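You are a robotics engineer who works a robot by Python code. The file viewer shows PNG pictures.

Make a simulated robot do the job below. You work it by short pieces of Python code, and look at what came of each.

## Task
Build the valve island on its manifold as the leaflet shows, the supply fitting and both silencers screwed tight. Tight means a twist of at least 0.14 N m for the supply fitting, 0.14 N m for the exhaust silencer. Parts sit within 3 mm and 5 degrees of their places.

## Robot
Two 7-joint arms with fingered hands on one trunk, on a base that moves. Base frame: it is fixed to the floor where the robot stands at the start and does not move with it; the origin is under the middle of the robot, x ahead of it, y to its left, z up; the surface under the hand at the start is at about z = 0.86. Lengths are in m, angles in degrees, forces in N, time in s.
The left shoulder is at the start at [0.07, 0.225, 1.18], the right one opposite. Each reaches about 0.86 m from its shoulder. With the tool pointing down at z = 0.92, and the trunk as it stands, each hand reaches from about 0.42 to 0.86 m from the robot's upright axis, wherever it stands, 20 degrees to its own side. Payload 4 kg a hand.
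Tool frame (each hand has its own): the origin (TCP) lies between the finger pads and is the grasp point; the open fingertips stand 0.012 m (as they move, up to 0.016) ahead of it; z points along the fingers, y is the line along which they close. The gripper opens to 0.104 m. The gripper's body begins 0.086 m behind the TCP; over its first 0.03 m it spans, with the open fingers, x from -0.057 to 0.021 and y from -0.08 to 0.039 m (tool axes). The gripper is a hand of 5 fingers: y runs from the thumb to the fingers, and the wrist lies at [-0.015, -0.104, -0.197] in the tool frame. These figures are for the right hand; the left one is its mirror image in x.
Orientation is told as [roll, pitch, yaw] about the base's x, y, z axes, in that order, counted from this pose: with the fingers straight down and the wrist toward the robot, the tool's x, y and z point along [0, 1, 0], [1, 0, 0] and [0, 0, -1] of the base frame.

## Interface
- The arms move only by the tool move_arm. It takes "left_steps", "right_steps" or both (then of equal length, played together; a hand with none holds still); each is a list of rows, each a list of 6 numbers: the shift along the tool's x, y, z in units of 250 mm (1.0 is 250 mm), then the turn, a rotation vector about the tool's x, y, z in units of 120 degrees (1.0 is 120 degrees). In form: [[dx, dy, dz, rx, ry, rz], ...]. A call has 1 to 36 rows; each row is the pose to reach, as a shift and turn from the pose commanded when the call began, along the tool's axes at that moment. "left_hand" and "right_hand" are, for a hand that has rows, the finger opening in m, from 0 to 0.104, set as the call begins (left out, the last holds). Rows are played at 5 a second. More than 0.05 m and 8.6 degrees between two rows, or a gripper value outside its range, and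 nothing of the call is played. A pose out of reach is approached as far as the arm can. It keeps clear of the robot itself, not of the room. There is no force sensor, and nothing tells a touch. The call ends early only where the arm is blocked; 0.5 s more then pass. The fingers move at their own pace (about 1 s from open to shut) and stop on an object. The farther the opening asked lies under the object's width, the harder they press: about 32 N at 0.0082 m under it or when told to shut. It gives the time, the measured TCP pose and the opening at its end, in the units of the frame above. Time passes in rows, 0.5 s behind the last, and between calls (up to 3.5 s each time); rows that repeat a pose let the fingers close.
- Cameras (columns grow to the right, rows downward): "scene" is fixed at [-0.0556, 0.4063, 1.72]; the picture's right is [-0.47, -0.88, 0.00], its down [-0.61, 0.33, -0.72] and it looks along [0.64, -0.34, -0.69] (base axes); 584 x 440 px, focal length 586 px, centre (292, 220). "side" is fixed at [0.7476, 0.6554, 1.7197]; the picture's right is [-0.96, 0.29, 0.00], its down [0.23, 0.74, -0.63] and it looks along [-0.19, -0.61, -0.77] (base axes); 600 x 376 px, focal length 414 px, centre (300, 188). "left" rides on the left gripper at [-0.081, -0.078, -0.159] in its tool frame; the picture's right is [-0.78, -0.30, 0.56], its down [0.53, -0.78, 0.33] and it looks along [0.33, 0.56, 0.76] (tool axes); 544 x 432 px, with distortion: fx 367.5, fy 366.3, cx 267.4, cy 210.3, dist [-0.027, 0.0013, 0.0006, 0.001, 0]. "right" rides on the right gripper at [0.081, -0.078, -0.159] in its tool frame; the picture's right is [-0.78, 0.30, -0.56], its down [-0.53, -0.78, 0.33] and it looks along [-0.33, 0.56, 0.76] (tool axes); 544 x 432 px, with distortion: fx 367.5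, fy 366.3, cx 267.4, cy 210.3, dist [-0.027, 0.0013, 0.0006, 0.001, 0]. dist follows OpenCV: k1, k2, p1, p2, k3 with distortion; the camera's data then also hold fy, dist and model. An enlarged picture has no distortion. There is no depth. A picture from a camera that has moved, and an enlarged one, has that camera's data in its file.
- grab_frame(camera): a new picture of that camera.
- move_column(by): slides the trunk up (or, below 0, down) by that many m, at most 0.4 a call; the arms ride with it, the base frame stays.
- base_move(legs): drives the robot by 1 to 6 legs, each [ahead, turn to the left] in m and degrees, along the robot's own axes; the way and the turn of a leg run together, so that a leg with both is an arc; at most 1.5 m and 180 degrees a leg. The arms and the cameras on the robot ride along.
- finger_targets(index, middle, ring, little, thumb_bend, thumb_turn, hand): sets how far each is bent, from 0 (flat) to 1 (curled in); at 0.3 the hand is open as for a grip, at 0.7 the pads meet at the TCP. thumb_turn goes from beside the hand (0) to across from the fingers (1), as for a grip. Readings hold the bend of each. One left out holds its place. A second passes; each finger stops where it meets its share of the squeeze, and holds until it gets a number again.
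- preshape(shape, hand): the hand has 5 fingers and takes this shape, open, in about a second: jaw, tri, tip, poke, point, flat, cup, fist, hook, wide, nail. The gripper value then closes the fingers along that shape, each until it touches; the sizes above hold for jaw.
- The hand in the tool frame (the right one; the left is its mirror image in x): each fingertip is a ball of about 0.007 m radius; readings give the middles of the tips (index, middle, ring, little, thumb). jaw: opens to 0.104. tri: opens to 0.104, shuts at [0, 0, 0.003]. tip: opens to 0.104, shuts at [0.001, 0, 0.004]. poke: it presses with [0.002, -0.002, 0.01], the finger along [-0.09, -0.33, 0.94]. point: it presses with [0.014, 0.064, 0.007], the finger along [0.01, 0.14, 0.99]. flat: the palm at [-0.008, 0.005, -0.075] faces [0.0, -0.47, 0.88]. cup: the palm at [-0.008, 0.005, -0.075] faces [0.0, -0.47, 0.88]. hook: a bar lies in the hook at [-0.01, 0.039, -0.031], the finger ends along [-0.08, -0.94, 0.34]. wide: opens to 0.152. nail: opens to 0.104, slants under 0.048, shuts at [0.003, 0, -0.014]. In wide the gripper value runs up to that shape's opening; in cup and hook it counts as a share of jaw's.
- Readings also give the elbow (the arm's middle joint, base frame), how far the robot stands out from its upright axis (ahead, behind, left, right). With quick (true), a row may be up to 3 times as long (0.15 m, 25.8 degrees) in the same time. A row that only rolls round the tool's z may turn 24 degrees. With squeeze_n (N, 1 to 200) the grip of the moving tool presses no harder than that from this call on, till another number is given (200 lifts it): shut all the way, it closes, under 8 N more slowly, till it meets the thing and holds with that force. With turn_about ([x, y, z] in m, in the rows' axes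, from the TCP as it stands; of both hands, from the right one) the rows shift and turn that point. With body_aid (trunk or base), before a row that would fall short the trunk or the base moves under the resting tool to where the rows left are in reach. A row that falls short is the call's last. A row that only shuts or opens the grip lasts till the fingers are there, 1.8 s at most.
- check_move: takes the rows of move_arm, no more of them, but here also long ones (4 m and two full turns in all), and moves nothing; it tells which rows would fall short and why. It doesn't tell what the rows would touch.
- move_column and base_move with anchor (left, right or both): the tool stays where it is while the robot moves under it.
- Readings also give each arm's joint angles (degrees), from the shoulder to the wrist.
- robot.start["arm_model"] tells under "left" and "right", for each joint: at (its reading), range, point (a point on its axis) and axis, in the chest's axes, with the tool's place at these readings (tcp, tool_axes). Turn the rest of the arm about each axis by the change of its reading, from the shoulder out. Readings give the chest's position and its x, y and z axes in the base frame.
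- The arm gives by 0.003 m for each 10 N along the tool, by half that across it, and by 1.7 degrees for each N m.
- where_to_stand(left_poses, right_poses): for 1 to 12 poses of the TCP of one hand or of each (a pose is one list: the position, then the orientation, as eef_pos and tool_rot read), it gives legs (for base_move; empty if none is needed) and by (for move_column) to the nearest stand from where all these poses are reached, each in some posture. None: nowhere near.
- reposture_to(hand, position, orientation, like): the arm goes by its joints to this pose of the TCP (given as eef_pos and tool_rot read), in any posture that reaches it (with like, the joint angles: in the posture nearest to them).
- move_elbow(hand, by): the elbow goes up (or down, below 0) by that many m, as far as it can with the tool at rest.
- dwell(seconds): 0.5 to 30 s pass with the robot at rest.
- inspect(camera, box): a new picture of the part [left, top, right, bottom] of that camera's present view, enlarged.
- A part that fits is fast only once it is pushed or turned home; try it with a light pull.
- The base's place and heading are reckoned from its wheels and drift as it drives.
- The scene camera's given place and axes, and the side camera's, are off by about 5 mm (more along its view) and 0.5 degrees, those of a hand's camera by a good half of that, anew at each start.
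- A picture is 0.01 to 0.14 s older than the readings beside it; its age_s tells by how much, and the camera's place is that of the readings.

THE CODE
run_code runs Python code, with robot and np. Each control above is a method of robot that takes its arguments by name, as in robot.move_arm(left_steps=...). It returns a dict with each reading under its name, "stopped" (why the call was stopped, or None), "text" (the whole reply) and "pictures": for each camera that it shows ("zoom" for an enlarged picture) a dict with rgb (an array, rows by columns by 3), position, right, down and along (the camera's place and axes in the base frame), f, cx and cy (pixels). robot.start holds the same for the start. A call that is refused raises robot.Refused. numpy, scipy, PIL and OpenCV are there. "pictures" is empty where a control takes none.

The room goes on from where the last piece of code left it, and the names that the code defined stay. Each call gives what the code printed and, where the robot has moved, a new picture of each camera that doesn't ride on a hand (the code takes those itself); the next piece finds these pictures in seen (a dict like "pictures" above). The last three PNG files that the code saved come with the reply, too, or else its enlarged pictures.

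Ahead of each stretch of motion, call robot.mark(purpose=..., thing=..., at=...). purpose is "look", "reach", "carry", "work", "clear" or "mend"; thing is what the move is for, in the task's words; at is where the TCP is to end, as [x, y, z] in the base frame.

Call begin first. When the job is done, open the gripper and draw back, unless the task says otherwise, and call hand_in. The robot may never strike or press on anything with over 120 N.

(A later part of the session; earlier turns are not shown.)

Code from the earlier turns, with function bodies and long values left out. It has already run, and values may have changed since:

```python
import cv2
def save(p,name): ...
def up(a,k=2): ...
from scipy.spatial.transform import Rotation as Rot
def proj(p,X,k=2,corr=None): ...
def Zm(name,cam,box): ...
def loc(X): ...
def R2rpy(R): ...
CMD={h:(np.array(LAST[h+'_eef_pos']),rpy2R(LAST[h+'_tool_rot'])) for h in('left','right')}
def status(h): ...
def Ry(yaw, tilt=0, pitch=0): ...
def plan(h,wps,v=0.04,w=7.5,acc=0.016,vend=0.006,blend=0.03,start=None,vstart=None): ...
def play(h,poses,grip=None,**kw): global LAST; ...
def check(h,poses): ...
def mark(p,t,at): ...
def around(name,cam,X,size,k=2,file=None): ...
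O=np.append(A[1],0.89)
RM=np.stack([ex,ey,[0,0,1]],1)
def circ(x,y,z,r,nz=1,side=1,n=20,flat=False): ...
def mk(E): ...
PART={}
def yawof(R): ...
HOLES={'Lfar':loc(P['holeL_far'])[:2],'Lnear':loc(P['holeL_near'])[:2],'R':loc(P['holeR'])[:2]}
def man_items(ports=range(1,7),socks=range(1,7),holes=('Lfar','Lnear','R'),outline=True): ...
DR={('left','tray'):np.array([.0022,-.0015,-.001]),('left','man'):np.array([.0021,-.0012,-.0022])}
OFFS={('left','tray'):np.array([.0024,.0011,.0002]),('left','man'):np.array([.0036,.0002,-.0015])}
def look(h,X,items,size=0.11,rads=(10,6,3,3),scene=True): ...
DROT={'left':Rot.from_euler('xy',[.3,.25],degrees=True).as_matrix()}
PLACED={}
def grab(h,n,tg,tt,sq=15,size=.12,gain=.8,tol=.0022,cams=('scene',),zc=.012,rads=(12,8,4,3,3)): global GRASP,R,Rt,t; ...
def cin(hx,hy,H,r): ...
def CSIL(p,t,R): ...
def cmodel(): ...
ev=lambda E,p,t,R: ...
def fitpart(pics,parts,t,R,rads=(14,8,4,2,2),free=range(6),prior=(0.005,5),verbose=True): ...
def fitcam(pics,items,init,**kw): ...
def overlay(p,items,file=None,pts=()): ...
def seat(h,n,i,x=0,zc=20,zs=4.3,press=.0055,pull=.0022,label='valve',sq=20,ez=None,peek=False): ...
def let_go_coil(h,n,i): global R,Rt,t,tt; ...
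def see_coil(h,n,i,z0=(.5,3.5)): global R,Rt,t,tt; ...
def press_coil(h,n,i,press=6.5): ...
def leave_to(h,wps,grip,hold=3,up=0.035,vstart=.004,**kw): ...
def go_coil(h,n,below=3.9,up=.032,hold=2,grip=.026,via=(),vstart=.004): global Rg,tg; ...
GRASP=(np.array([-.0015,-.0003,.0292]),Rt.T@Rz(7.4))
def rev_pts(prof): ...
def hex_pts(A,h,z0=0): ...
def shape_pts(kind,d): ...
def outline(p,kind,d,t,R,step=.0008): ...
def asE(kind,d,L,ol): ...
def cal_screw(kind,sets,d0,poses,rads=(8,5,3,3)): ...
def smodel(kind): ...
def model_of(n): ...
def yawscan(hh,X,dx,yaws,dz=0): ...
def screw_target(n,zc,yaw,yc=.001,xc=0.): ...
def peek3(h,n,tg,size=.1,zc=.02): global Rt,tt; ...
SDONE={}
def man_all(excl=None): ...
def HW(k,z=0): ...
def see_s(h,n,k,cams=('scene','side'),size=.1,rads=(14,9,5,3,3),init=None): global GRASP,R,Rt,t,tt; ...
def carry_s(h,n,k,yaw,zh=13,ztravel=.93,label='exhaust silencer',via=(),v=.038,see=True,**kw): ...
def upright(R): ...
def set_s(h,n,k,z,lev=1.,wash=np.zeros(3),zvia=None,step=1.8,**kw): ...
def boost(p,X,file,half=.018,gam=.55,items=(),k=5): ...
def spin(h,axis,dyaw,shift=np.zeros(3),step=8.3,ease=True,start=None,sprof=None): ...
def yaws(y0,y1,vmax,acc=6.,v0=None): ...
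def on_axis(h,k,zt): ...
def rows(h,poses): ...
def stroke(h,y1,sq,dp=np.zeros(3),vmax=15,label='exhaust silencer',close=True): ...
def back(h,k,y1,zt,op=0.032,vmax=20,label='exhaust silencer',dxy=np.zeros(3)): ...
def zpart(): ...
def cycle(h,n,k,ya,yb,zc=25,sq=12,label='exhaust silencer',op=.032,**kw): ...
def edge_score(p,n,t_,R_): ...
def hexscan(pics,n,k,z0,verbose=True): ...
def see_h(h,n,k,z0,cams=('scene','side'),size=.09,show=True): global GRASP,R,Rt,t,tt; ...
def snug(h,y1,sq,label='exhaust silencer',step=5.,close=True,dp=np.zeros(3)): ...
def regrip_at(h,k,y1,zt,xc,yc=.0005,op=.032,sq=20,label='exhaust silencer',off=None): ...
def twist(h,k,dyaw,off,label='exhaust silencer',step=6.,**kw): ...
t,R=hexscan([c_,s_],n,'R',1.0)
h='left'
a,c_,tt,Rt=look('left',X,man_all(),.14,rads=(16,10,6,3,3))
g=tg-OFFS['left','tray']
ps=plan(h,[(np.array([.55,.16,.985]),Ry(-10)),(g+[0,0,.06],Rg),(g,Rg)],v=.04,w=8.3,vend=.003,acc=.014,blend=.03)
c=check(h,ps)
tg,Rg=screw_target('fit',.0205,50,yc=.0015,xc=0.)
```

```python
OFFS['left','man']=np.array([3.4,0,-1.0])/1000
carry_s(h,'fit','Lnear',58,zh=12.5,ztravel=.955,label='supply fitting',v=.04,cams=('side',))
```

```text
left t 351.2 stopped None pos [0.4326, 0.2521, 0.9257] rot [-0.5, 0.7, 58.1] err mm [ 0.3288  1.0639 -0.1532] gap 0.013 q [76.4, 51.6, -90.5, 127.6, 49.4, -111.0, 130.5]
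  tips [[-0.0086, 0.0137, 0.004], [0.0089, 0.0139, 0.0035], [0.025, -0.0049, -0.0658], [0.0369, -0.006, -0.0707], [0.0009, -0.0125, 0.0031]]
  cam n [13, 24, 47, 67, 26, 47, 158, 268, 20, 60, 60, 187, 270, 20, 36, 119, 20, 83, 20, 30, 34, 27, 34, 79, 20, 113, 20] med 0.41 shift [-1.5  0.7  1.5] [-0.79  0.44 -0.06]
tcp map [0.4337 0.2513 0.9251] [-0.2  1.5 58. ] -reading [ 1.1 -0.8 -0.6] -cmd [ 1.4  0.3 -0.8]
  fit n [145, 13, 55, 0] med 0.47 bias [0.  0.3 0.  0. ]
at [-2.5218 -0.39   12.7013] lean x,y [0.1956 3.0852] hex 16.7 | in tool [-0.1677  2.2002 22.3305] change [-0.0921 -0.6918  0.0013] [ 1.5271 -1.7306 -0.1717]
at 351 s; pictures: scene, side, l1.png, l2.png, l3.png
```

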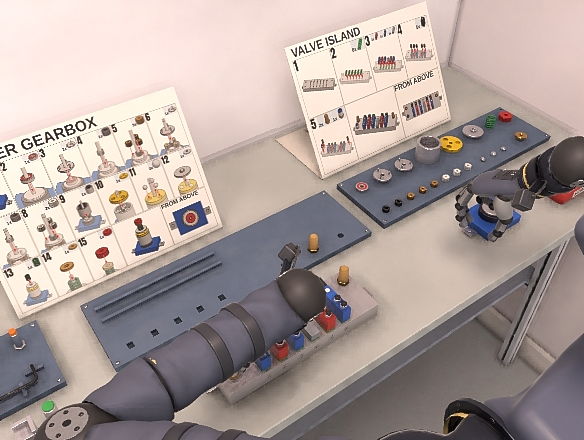

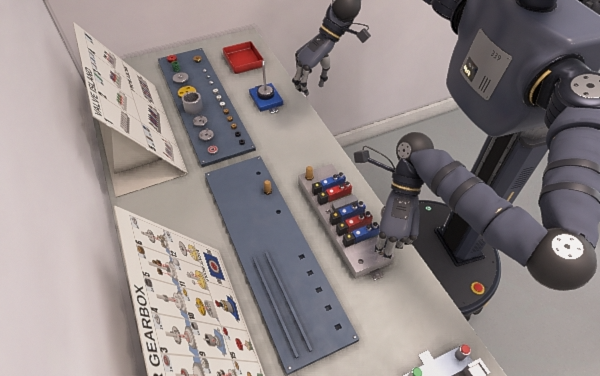

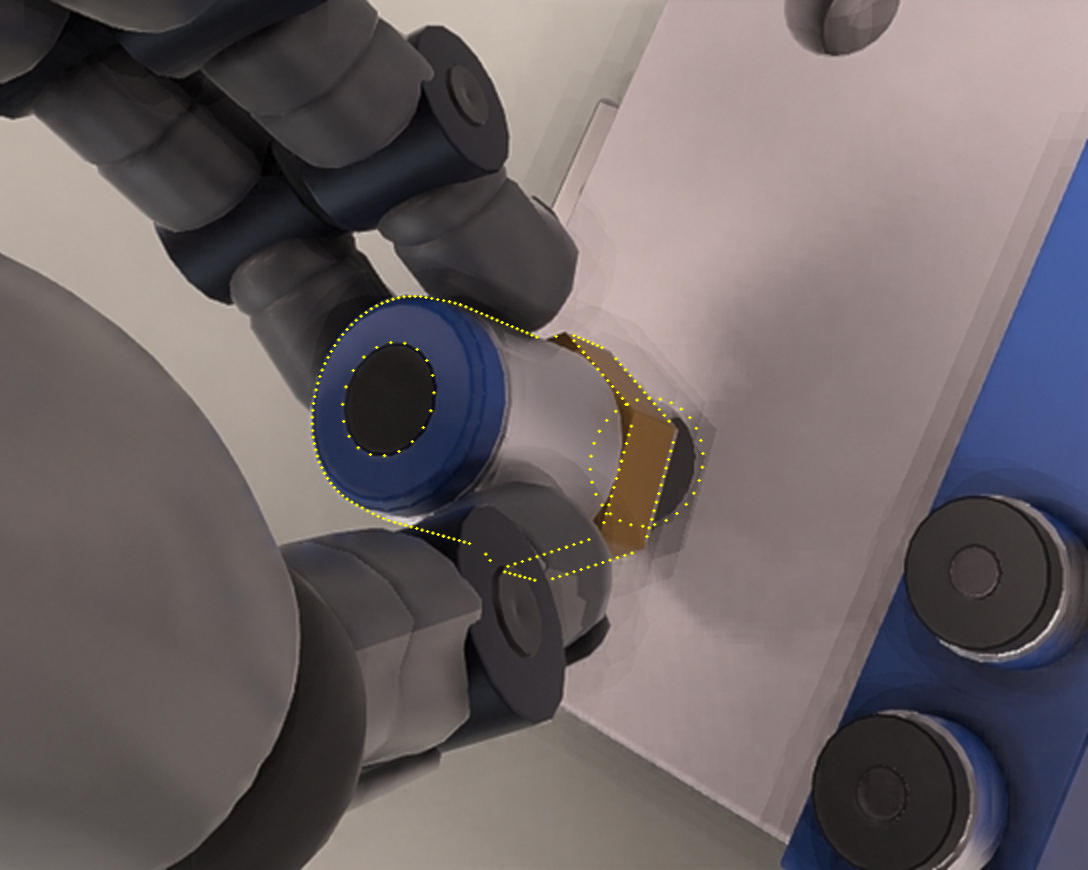

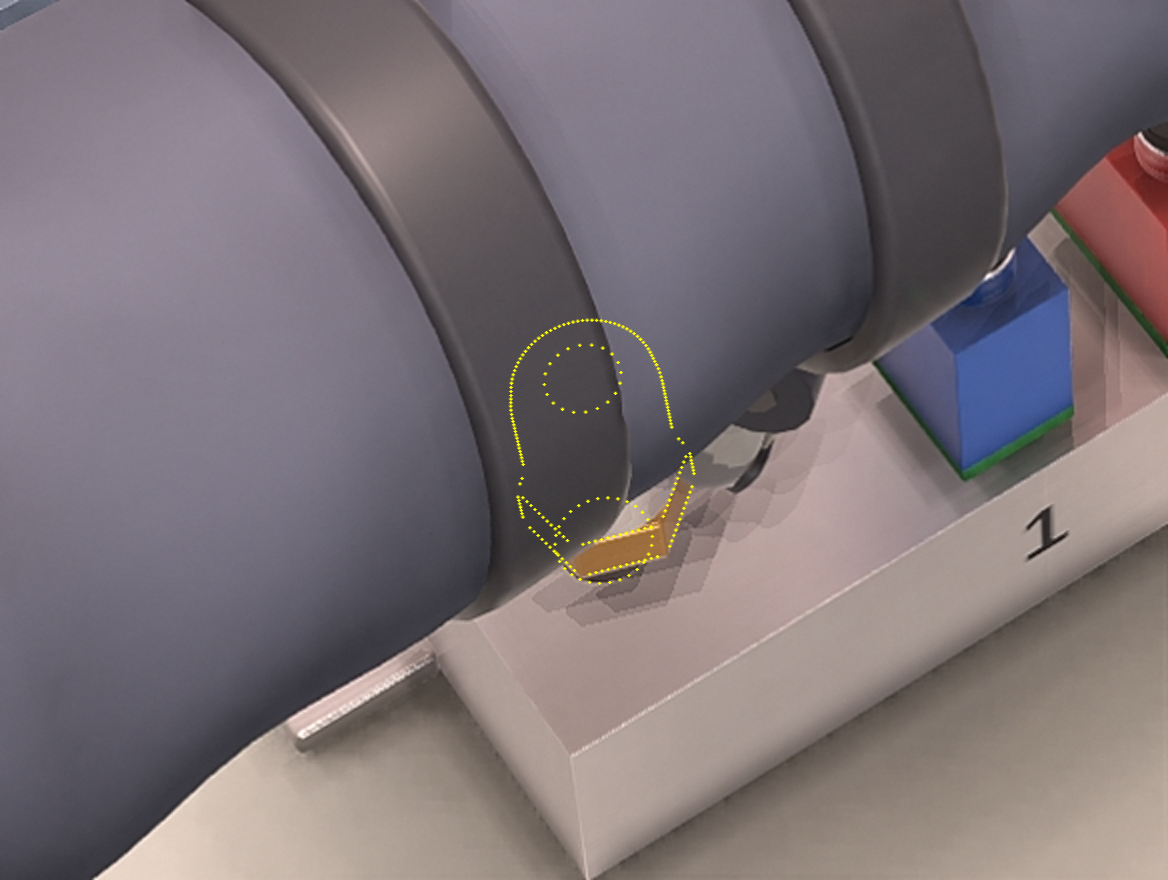

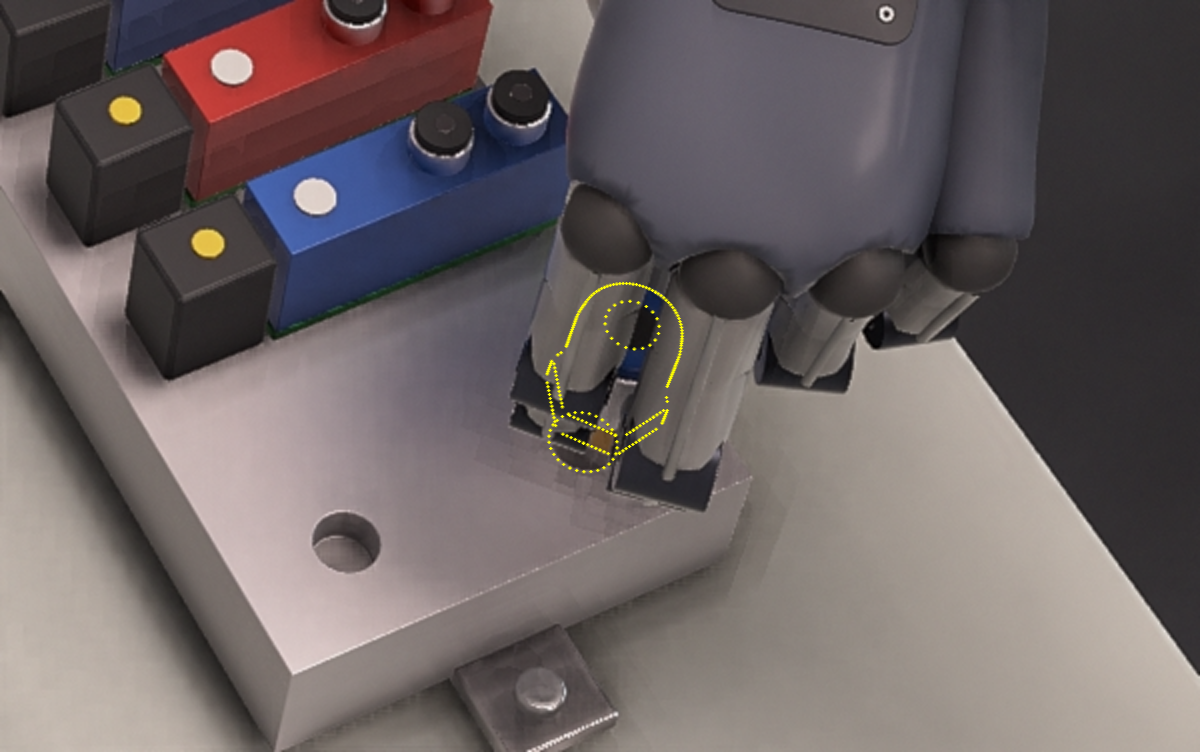

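```python
print(R2rpy(CMD[h][1]))
for i in range(2): see_s(h,'fit','Lnear',cams=(),size=.08,rads=(6,4,3,3))
boost(a if False else around('a_l',h,HW('Lnear',12),.06),HW('Lnear',8),'l2.png',half=.02)
```

```text
[-0.4702  0.6159 58.046 ]
  cam n [16, 22, 31, 26, 46, 161, 267, 20, 60, 60, 185, 270, 20, 36, 119, 20, 83, 20, 30, 32, 28, 34, 79, 20, 113, 20] med 0.39 shift [-1.1  0.5  1. ] [-0.76  0.45 -0.05]
tcp map [0.4337 0.2513 0.925 ] [-0.1  1.5 58. ] -reading [ 1.1 -0.8 -0.7] -cmd [ 1.4  0.3 -0.8]
  fit n [143, 8] med 0.43 bias [ 0. -0.]
at [-2.541  -0.203  11.8123] lean x,y [0.0779 4.8418] hex 17.2 | in tool [-0.0373  2.3449 23.1815] change [0.1303 0.1446 0.851 ] [ 1.3226 -1.22   -0.476 ]
  cam n [17, 22, 31, 26, 46, 159, 268, 20, 60, 60, 184, 270, 20, 36, 119, 20, 83, 20, 30, 33, 28, 34, 79, 20, 113, 20] med 0.4 shift [-0.7  0.4  0.7] [-0.76  0.45 -0.05]
tcp map [0.4337 0.2513 0.9251] [-0.1  1.5 58. ] -reading [ 1.1 -0.8 -0.6] -cmd [ 1.4  0.3 -0.8]
  fit n [141, 13] med 0.43 bias [ 0. -0.]
at [-2.5278 -0.241  12.0413] lean x,y [0.0965 4.409 ] hex 17.1 | in tool [-0.0718  2.3182 22.9616] change [-0.0345 -0.0267 -0.2199] [-0.3288  0.2834  0.1312]
at 351 s; pictures: l1.png, l3.png, l2.png
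```

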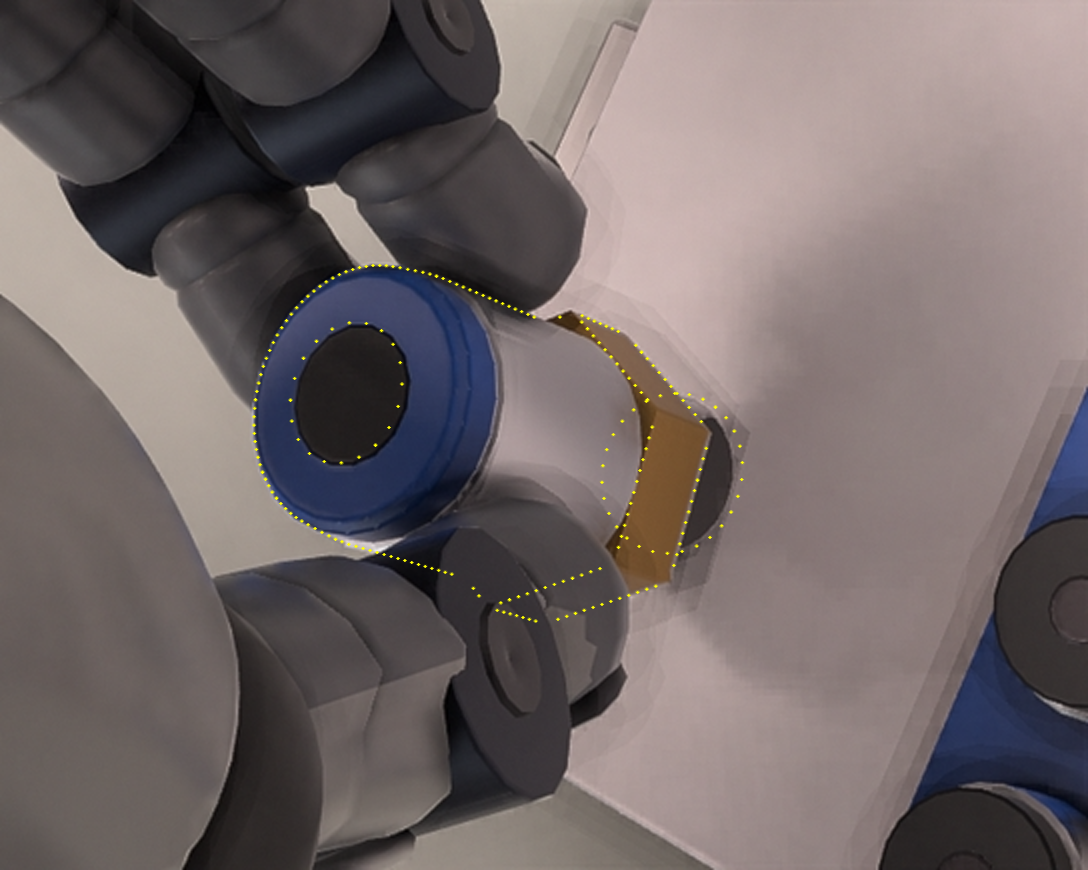

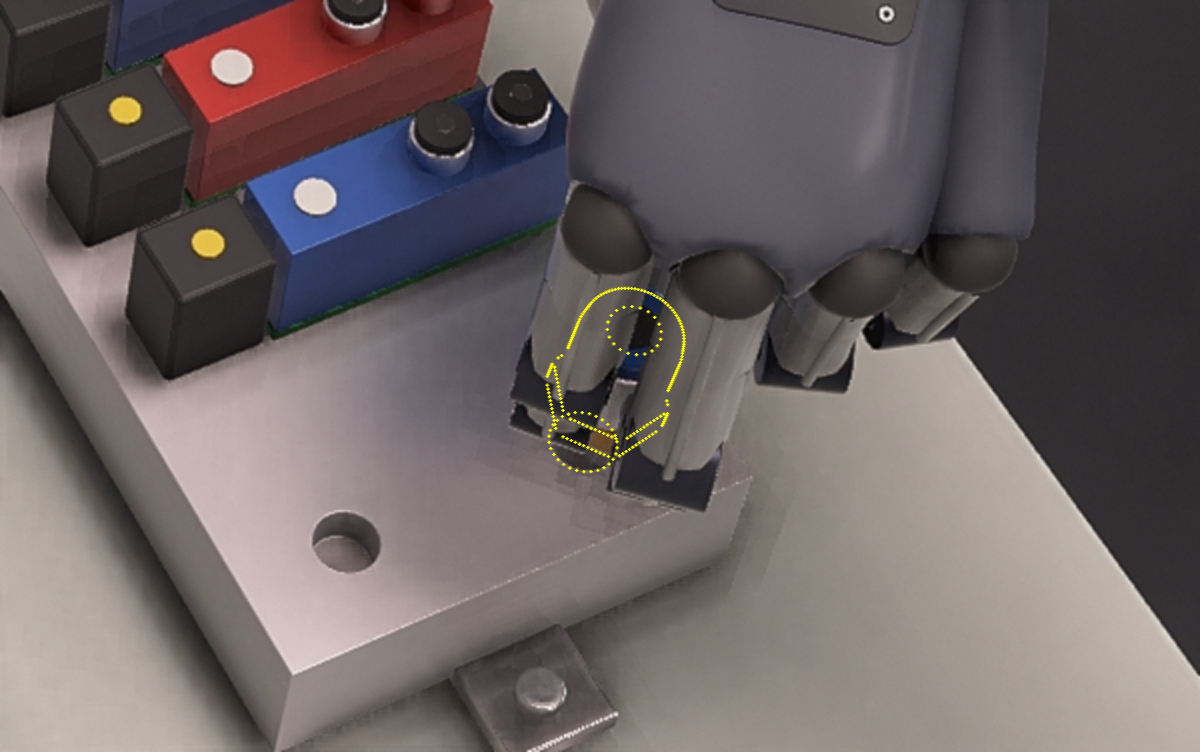

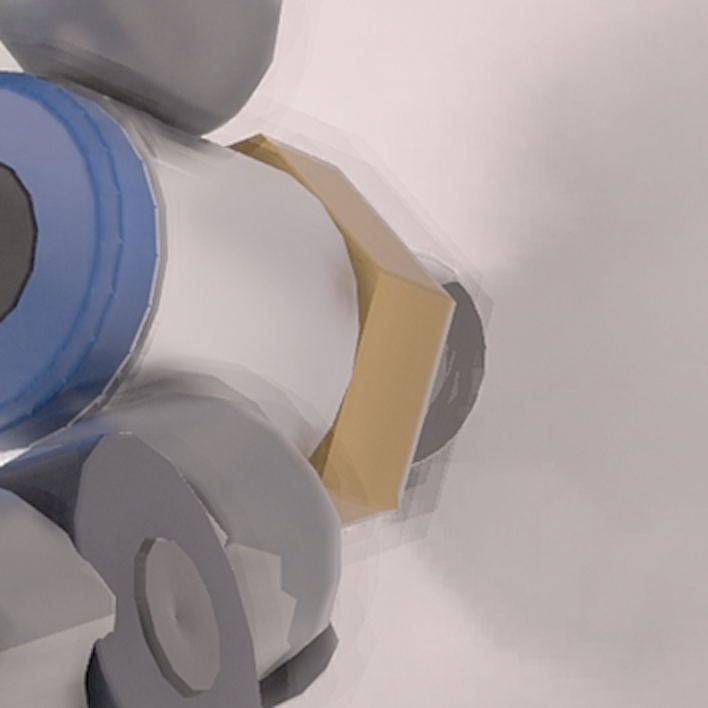

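```python
print(DROT['left'], Rot.from_matrix(DROT['left']).as_rotvec()*57.3)
its0=man_items(ports=[],socks=[],holes=['Lnear','Lfar'])
X=HW('Lnear',12)
a,c_,tt,Rt=look(h,X,its0+its0[:1]*3,.13,rads=(8,5,3,3))
overlay(a,man_all(),'l1.png')
b=Zm('a_w',h,[0,0,544,432]); save(up(b['rgb'],2),'l2.png')
```

```text
[[ 1.      0.      0.0044]
 [ 0.      1.     -0.0052]
 [-0.0044  0.0052  1.    ]] [ 0.3     0.25   -0.0007]
  cam n [40, 28, 40, 40, 40, 38, 49, 38, 38, 38, 30, 31, 30, 30, 30] med 0.16 shift [-0.2 -0.2 -0.5] [ 0.04  0.01 -0.24]
tcp map [0.434  0.2508 0.924 ] [-0.1  0.5 57.9] -reading [ 1.4 -1.3 -1.7] -cmd [ 1.7 -0.2 -1.8]
at 351 s; pictures: l1.png, l2.png
```

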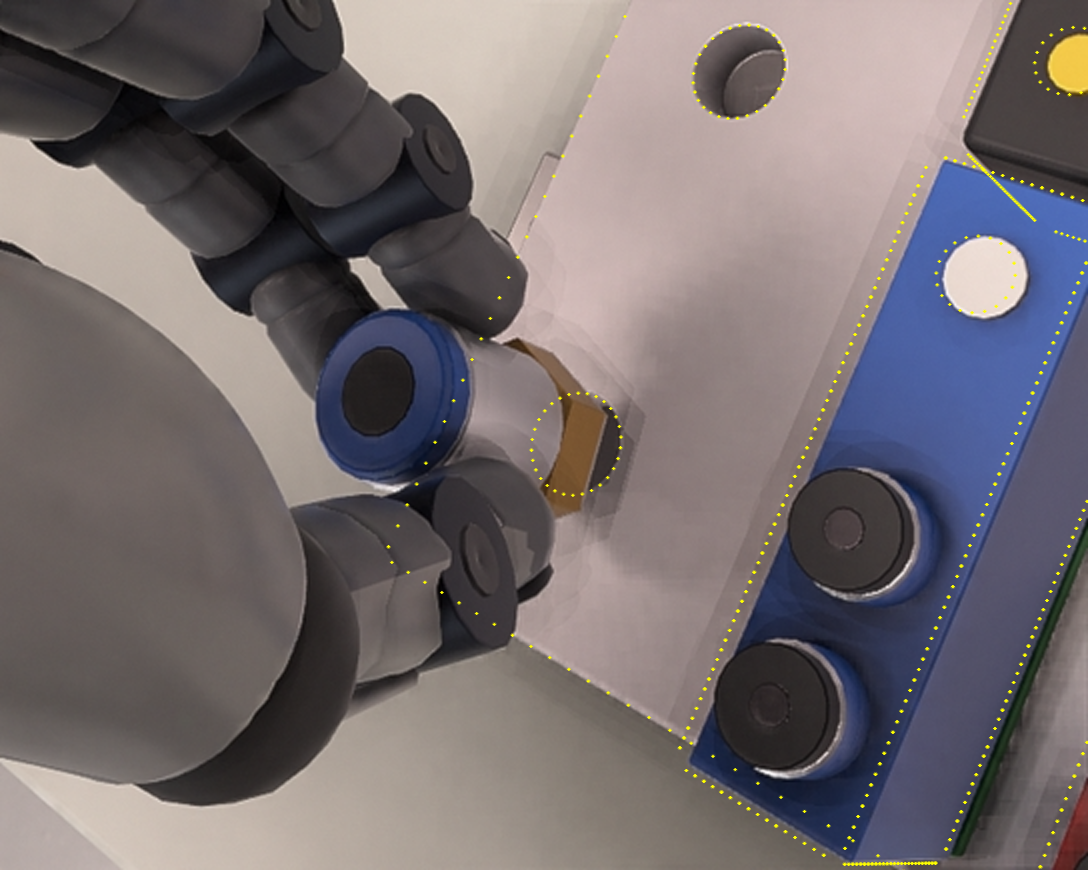

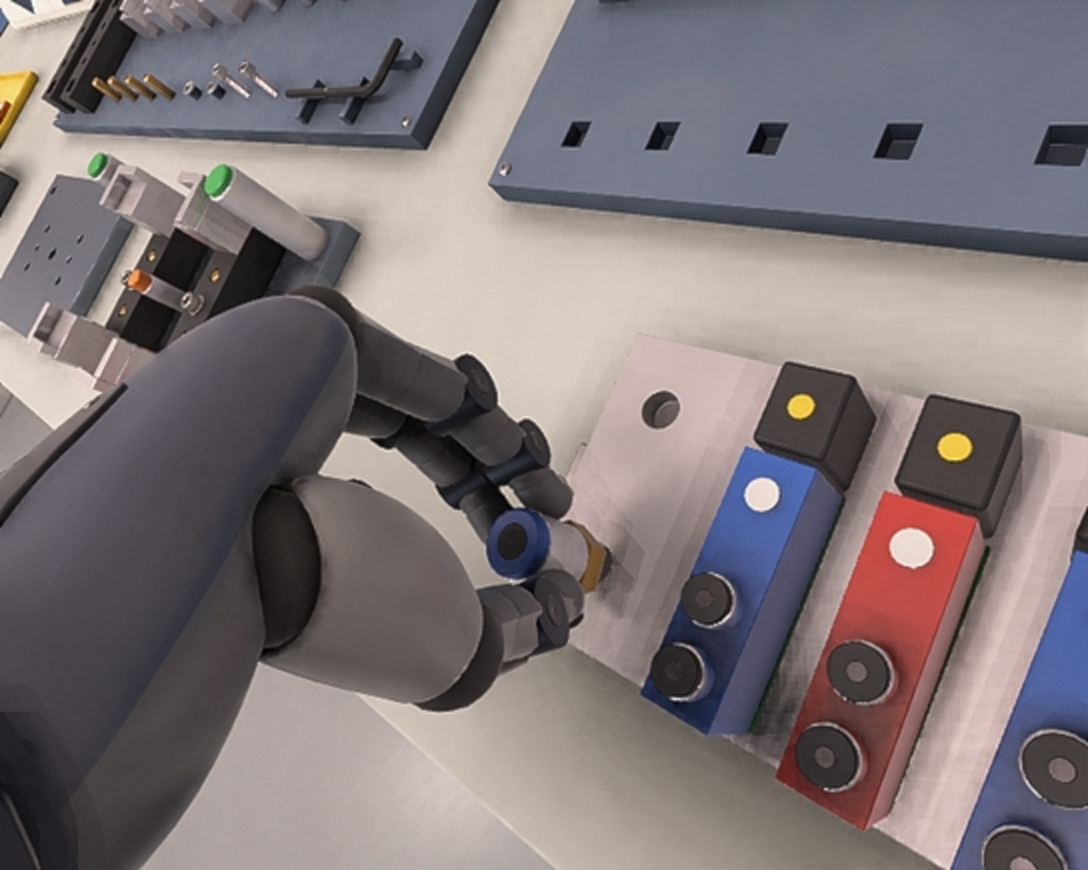

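```python
man_all0=man_all
def man_left(excl=None):
    it=man_items(ports=[],socks=[],holes=[k for k in ('Lnear','Lfar') if k not in SDONE]); return it+it[:1]*3+[(E,kk)+PLACED[k] for k,n_ in SDONE.items() if k!='R' for E,kk in model_of(n_)]
man_all=man_left
GRASP=(np.array([-.0001,.0024,.0225]),GRASP[1])
see_s(h,'fit','Lnear',cams=(),size=.12,rads=(6,4,3,3))
```

```text
cam n [40, 29, 40, 40, 40, 36, 47, 36, 36, 36, 30, 31, 30, 30, 30] med 0.17 shift [-0.2 -0.2 -0.4] [ 0.05 -0.02 -0.23]
tcp map [0.434  0.2508 0.924 ] [-0.1  0.5 57.9] -reading [ 1.4 -1.3 -1.7] -cmd [ 1.7 -0.2 -1.8]
  fit n [144, 9] med 0.34 bias [ 0. -0.]
at [-2.1136 -0.2078 10.5816] lean x,y [-0.4771  3.5727] hex 16.6 | in tool [ 0.1301  2.5121 23.4226] change [0.2301 0.1121 0.9226] [-0.104   0.0405  0.3712]
at 351 s; pictures: l1.png, l2.png, l3.png
```

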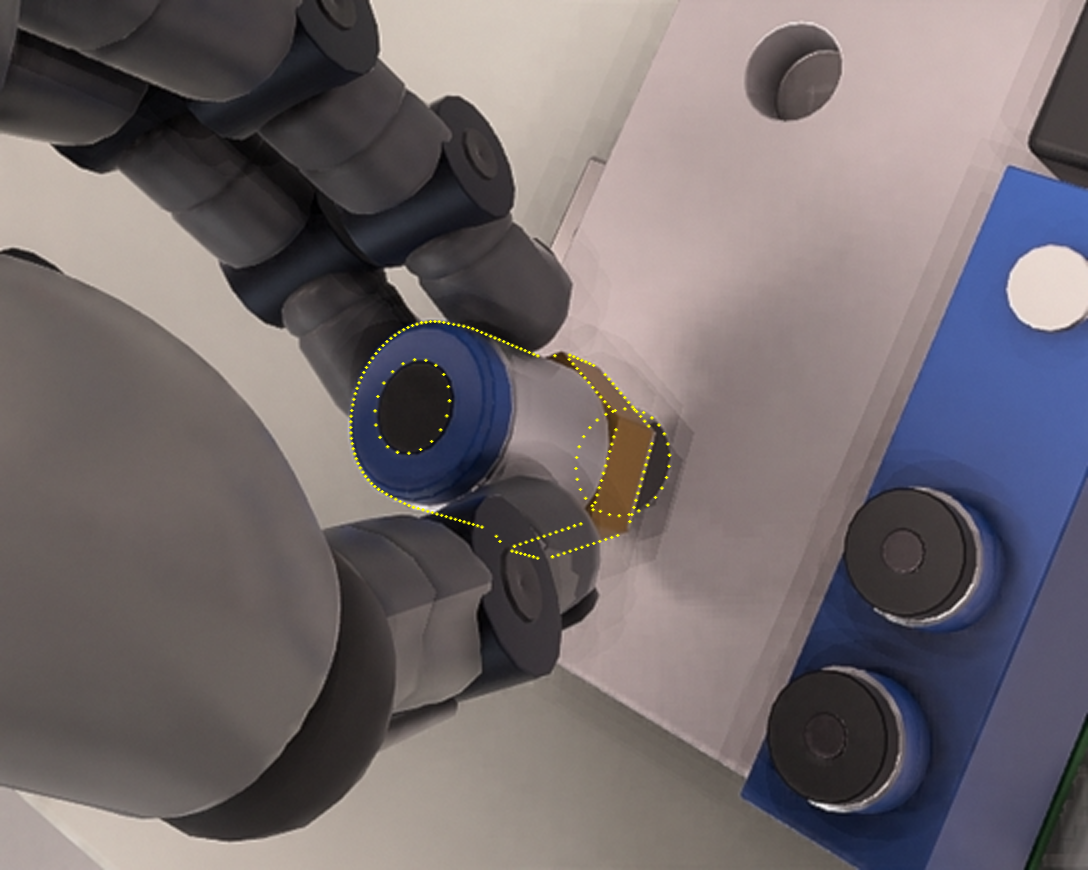

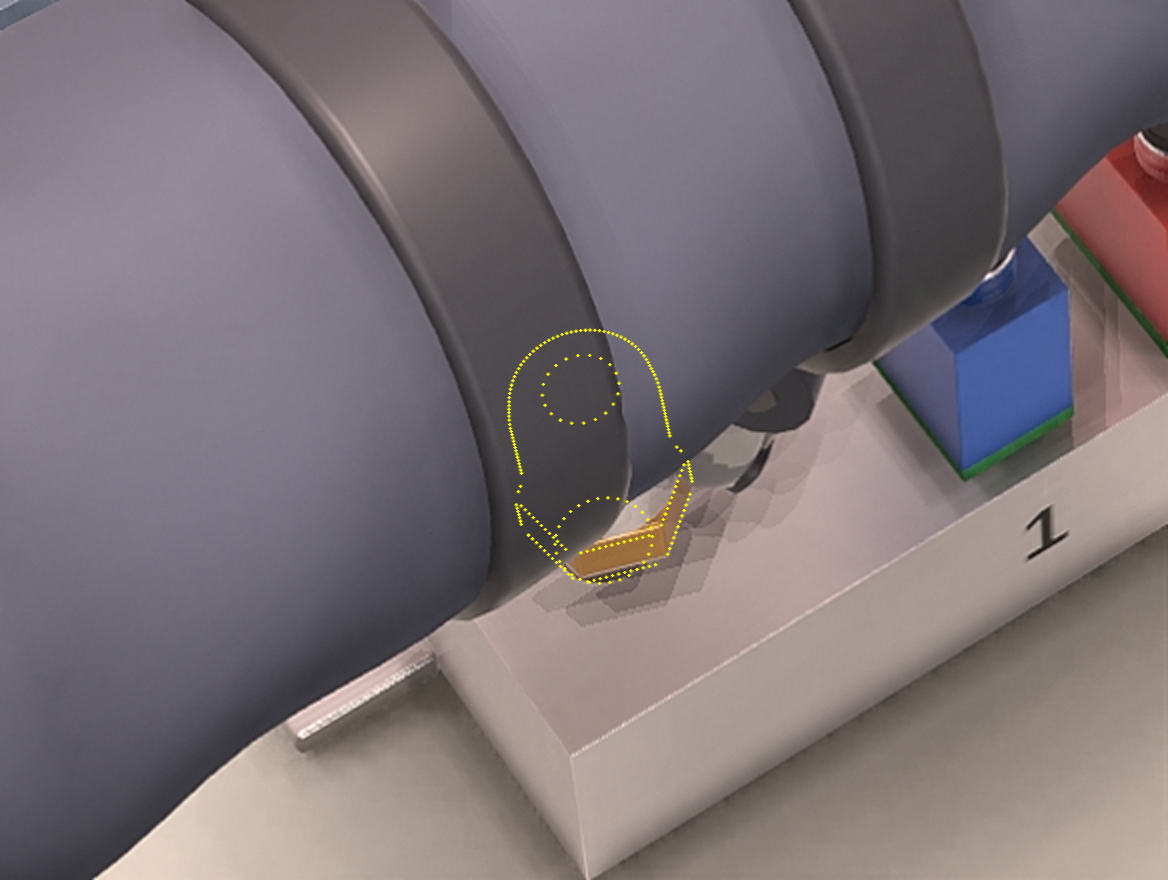

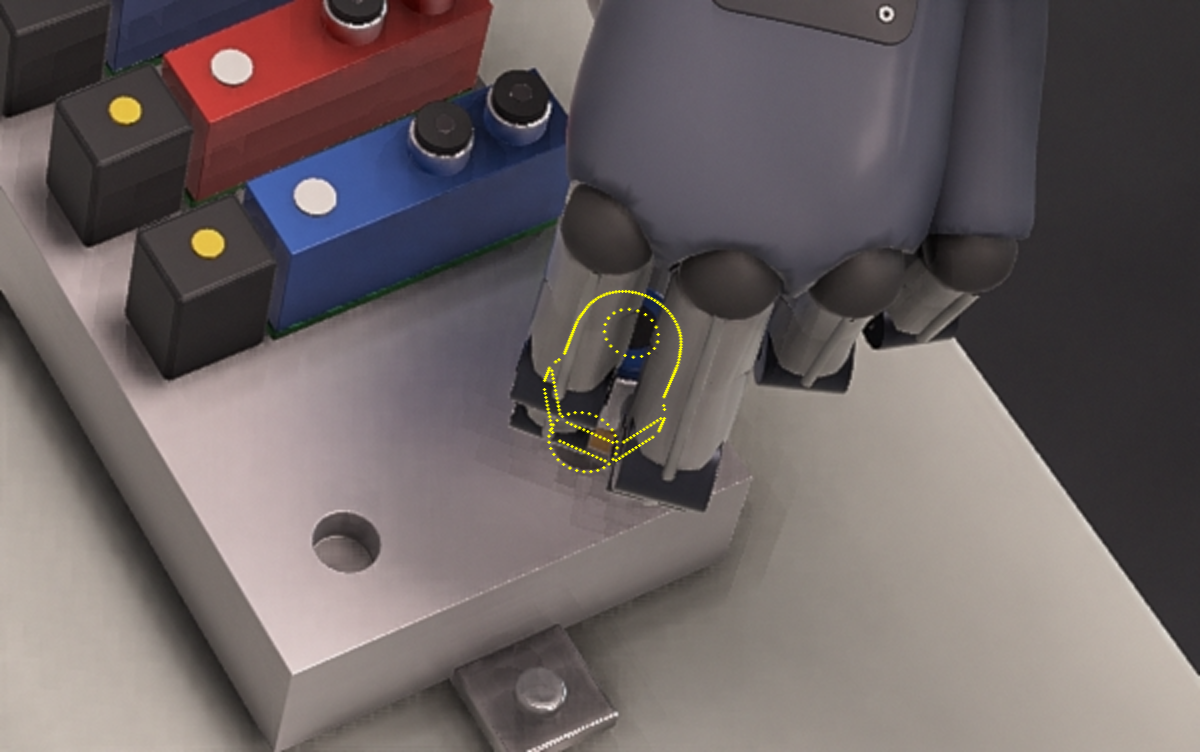

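```python
def vis_model(n,grow=5):
    base_=model_of(n); f0=base_[0][0]
    def f(p,t_,R_):
        E=f0(p,t_,R_)
        if p['cam'] in('left','right'): return E
        if 'bm' not in p:
            im=p['rgb'].astype(float); r_,g_,b_=im[...,0],im[...,1],im[...,2]
            m=((r_>1.2*g_)&(g_>1.25*b_)&(r_>45))|((b_>1.7*r_)&(b_>50)&(n=='fit'))
            p['bm']=cv2.dilate(cv2.morphologyEx(m.astype(np.uint8),cv2.MORPH_OPEN,np.ones((2,2),np.uint8)),np.ones((2*grow+1,)*2,np.uint8))
        uv=np.round(proj(p,t_+E[:,:3]@R_.T,1)).astype(int); H_,W_=p['bm'].shape
        ok=p['bm'][np.clip(uv[:,1],0,H_-1),np.clip(uv[:,0],0,W_-1)]>0
        return E[ok] if ok.sum()>3 else E[:1]
    return [(f,'rgb')]+base_[1:]
def see_v(h,n,k,size=.11,rads=(7,4,3,3),init=None,cams=('scene','side')):
    global t,R,GRASP,tt,Rt,PICS
    X=HW(k,16); a,c_,tt,Rt=look(h,X,man_all(k),size,rads=(8,5,3,3)); s_=around('a_s','side',X,size); PICS=[a,c_,s_]
    t0,R0=init or (tt+Rt@GRASP[0],Rt@GRASP[1])
    t,R=fitpart([a]+[{'scene':c_,'side':s_}[c] for c in cams],vis_model(n),t0,R0,rads=rads); g=(Rt.T@(t-tt),Rt.T@R)
    ax=RM.T@R[:,2]; print('at',loc(t)-[*HOLES[k],0],'lean x,y',np.degrees(ax[:2]),'hex',round(yawof(R),1),'| in tool',g[0]*1000,'change',(g[0]-GRASP[0])*1000,np.degrees(Rot.from_matrix(g[1]@GRASP[1].T).as_rotvec())); GRASP=g
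    its=[(E,kk,t,R) for E,kk in vis_model(n)]+[(mk(circ(*HOLES[k],0,6.45,flat=True,n=30)),'dark',O,RM)]
    for j,p in enumerate(PICS): overlay(p,its,'l%d.png'%(j+1))
see_v(h,'fit','Lnear',init=(t+[0.0002,-.0007,.0012],R),cams=('scene',))
```

```text
cam n [27, 27, 27, 27, 27, 36, 46, 36, 36, 36, 30, 30, 30, 30, 30] med 0.16 shift [-0.2 -0.1 -0.3] [ 0.07 -0.04 -0.21]
tcp map [0.4339 0.2508 0.9239] [-0.1  0.5 57.9] -reading [ 1.3 -1.3 -1.8] -cmd [ 1.7 -0.3 -1.9]
  fit n [146, 14, 47, 2] med 0.38 bias [-0.   0.5  0.  -1.4]
at [-2.0624 -0.4476 11.4183] lean x,y [-0.4572  2.3011] hex 16.6 | in tool [-0.0781  2.3718 22.4859] change [-0.2082 -0.1403 -0.9367] [-0.9388  0.8378 -0.0416]
at 351 s; pictures: l1.png, l2.png, l3.png
```

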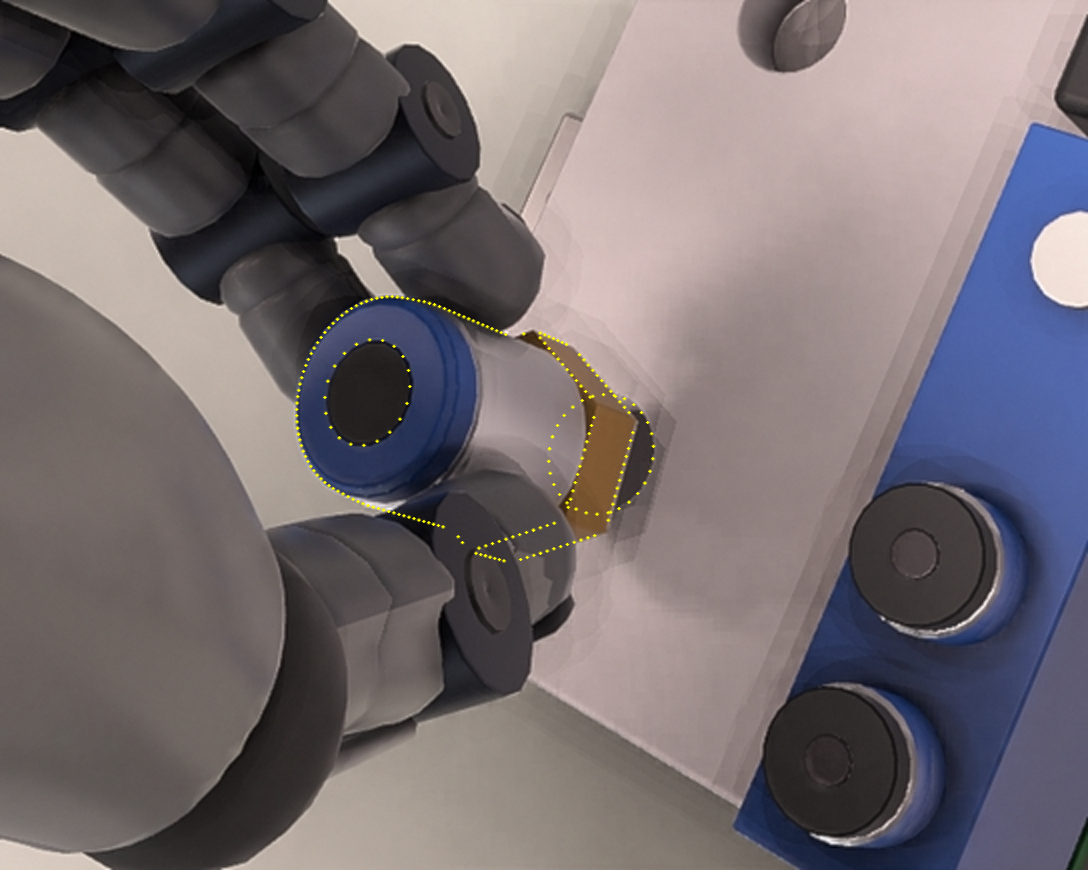

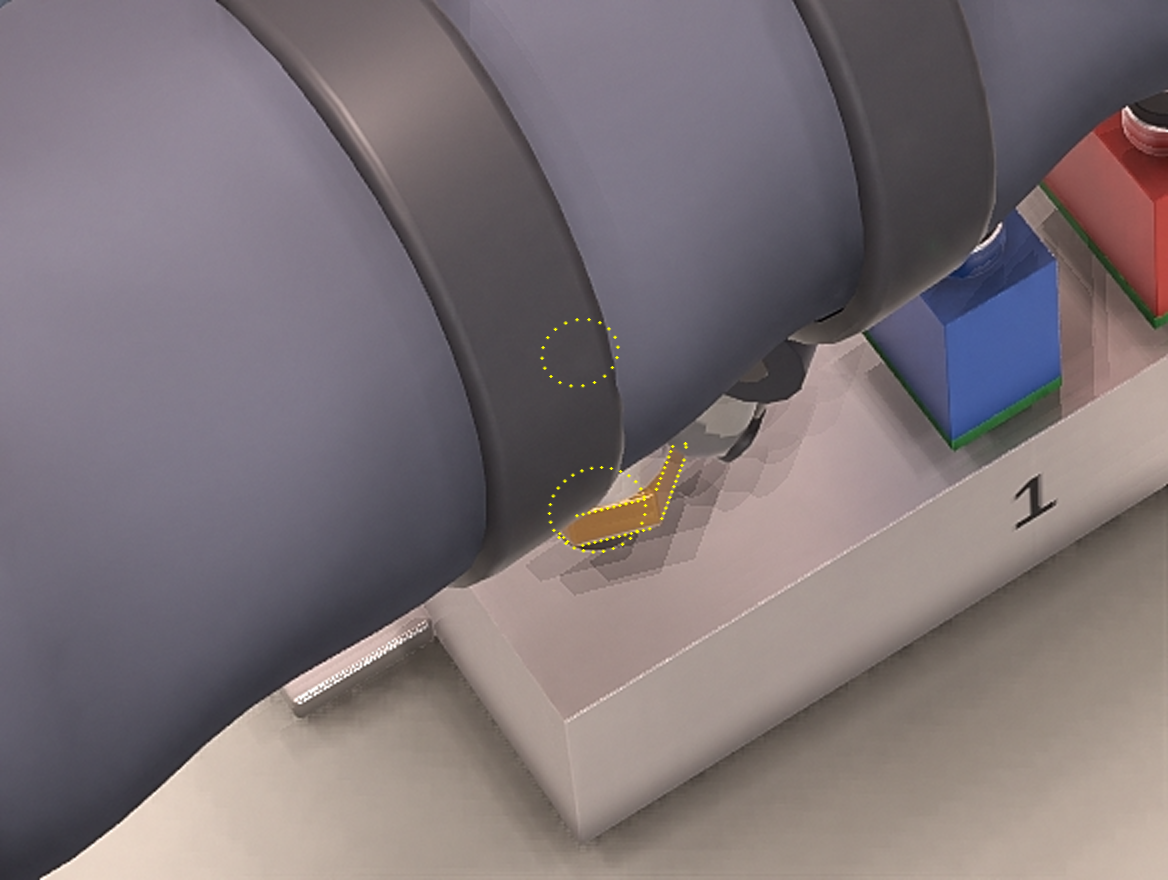

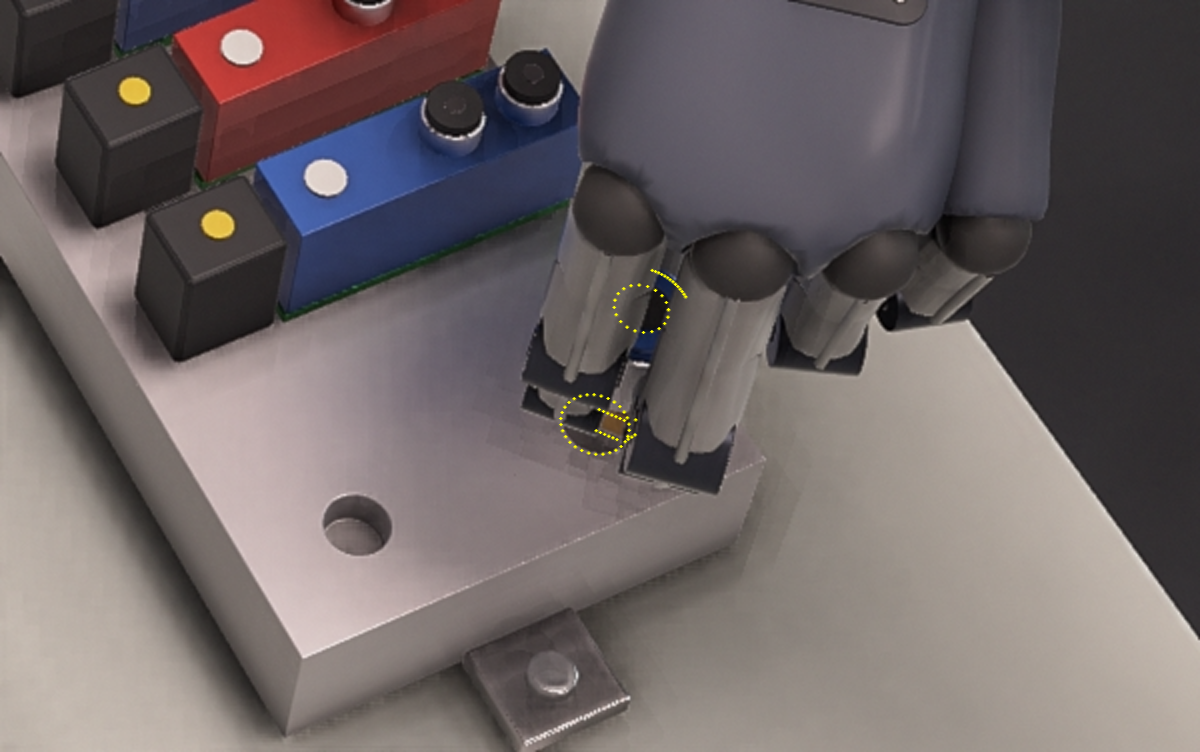

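```python
see_s0=see_s; see_s=see_v
mark('carry','supply fitting',CMD[h][0]+[.002,0,-.0065])
set_s(h,'fit','Lnear',5.0,zvia=10.0,step=1.7,cams=('scene',))
```

```text
left t 352.7 stopped None pos [0.4352, 0.2534, 0.9187] rot [1.3, -0.7, 58.1] err mm [ 0.647   2.5253 -0.6637] gap 0.013 q [85.5, 48.8, -102.3, 125.8, 52.9, -107.5, 134.6]
  tips [[-0.0077, 0.0142, 0.0023], [0.0089, 0.0139, 0.0035], [0.025, -0.0049, -0.0658], [0.0369, -0.006, -0.0707], [0.001, -0.0127, 0.0034]]
  cam n [19, 22, 19, 19, 19, 30, 39, 30, 30, 30, 30, 32, 30, 30, 30] med 0.15 shift [ 0.5 -1.2  0.2] [ 0.03  0.04 -0.2 ]
tcp map [0.4372 0.251  0.9174] [ 1.7 -0.8 57.9] -reading [ 2.  -2.4 -1.3] -cmd [ 2.6  0.1 -2. ]
  fit n [143, 6, 69, 0] med 0.38 bias [ 0.  -0.3  0.   0. ]
at [ 0.1834 -0.1231  5.453 ] lean x,y [0.2    1.1434] hex 17.0 | in tool [ 0.3259  1.6512 21.9861] change [ 0.4041 -0.7206 -0.4998] [ 0.8684 -0.5979 -0.4135]
at 353 s; pictures: scene, side, l1.png, l2.png, l3.png
```

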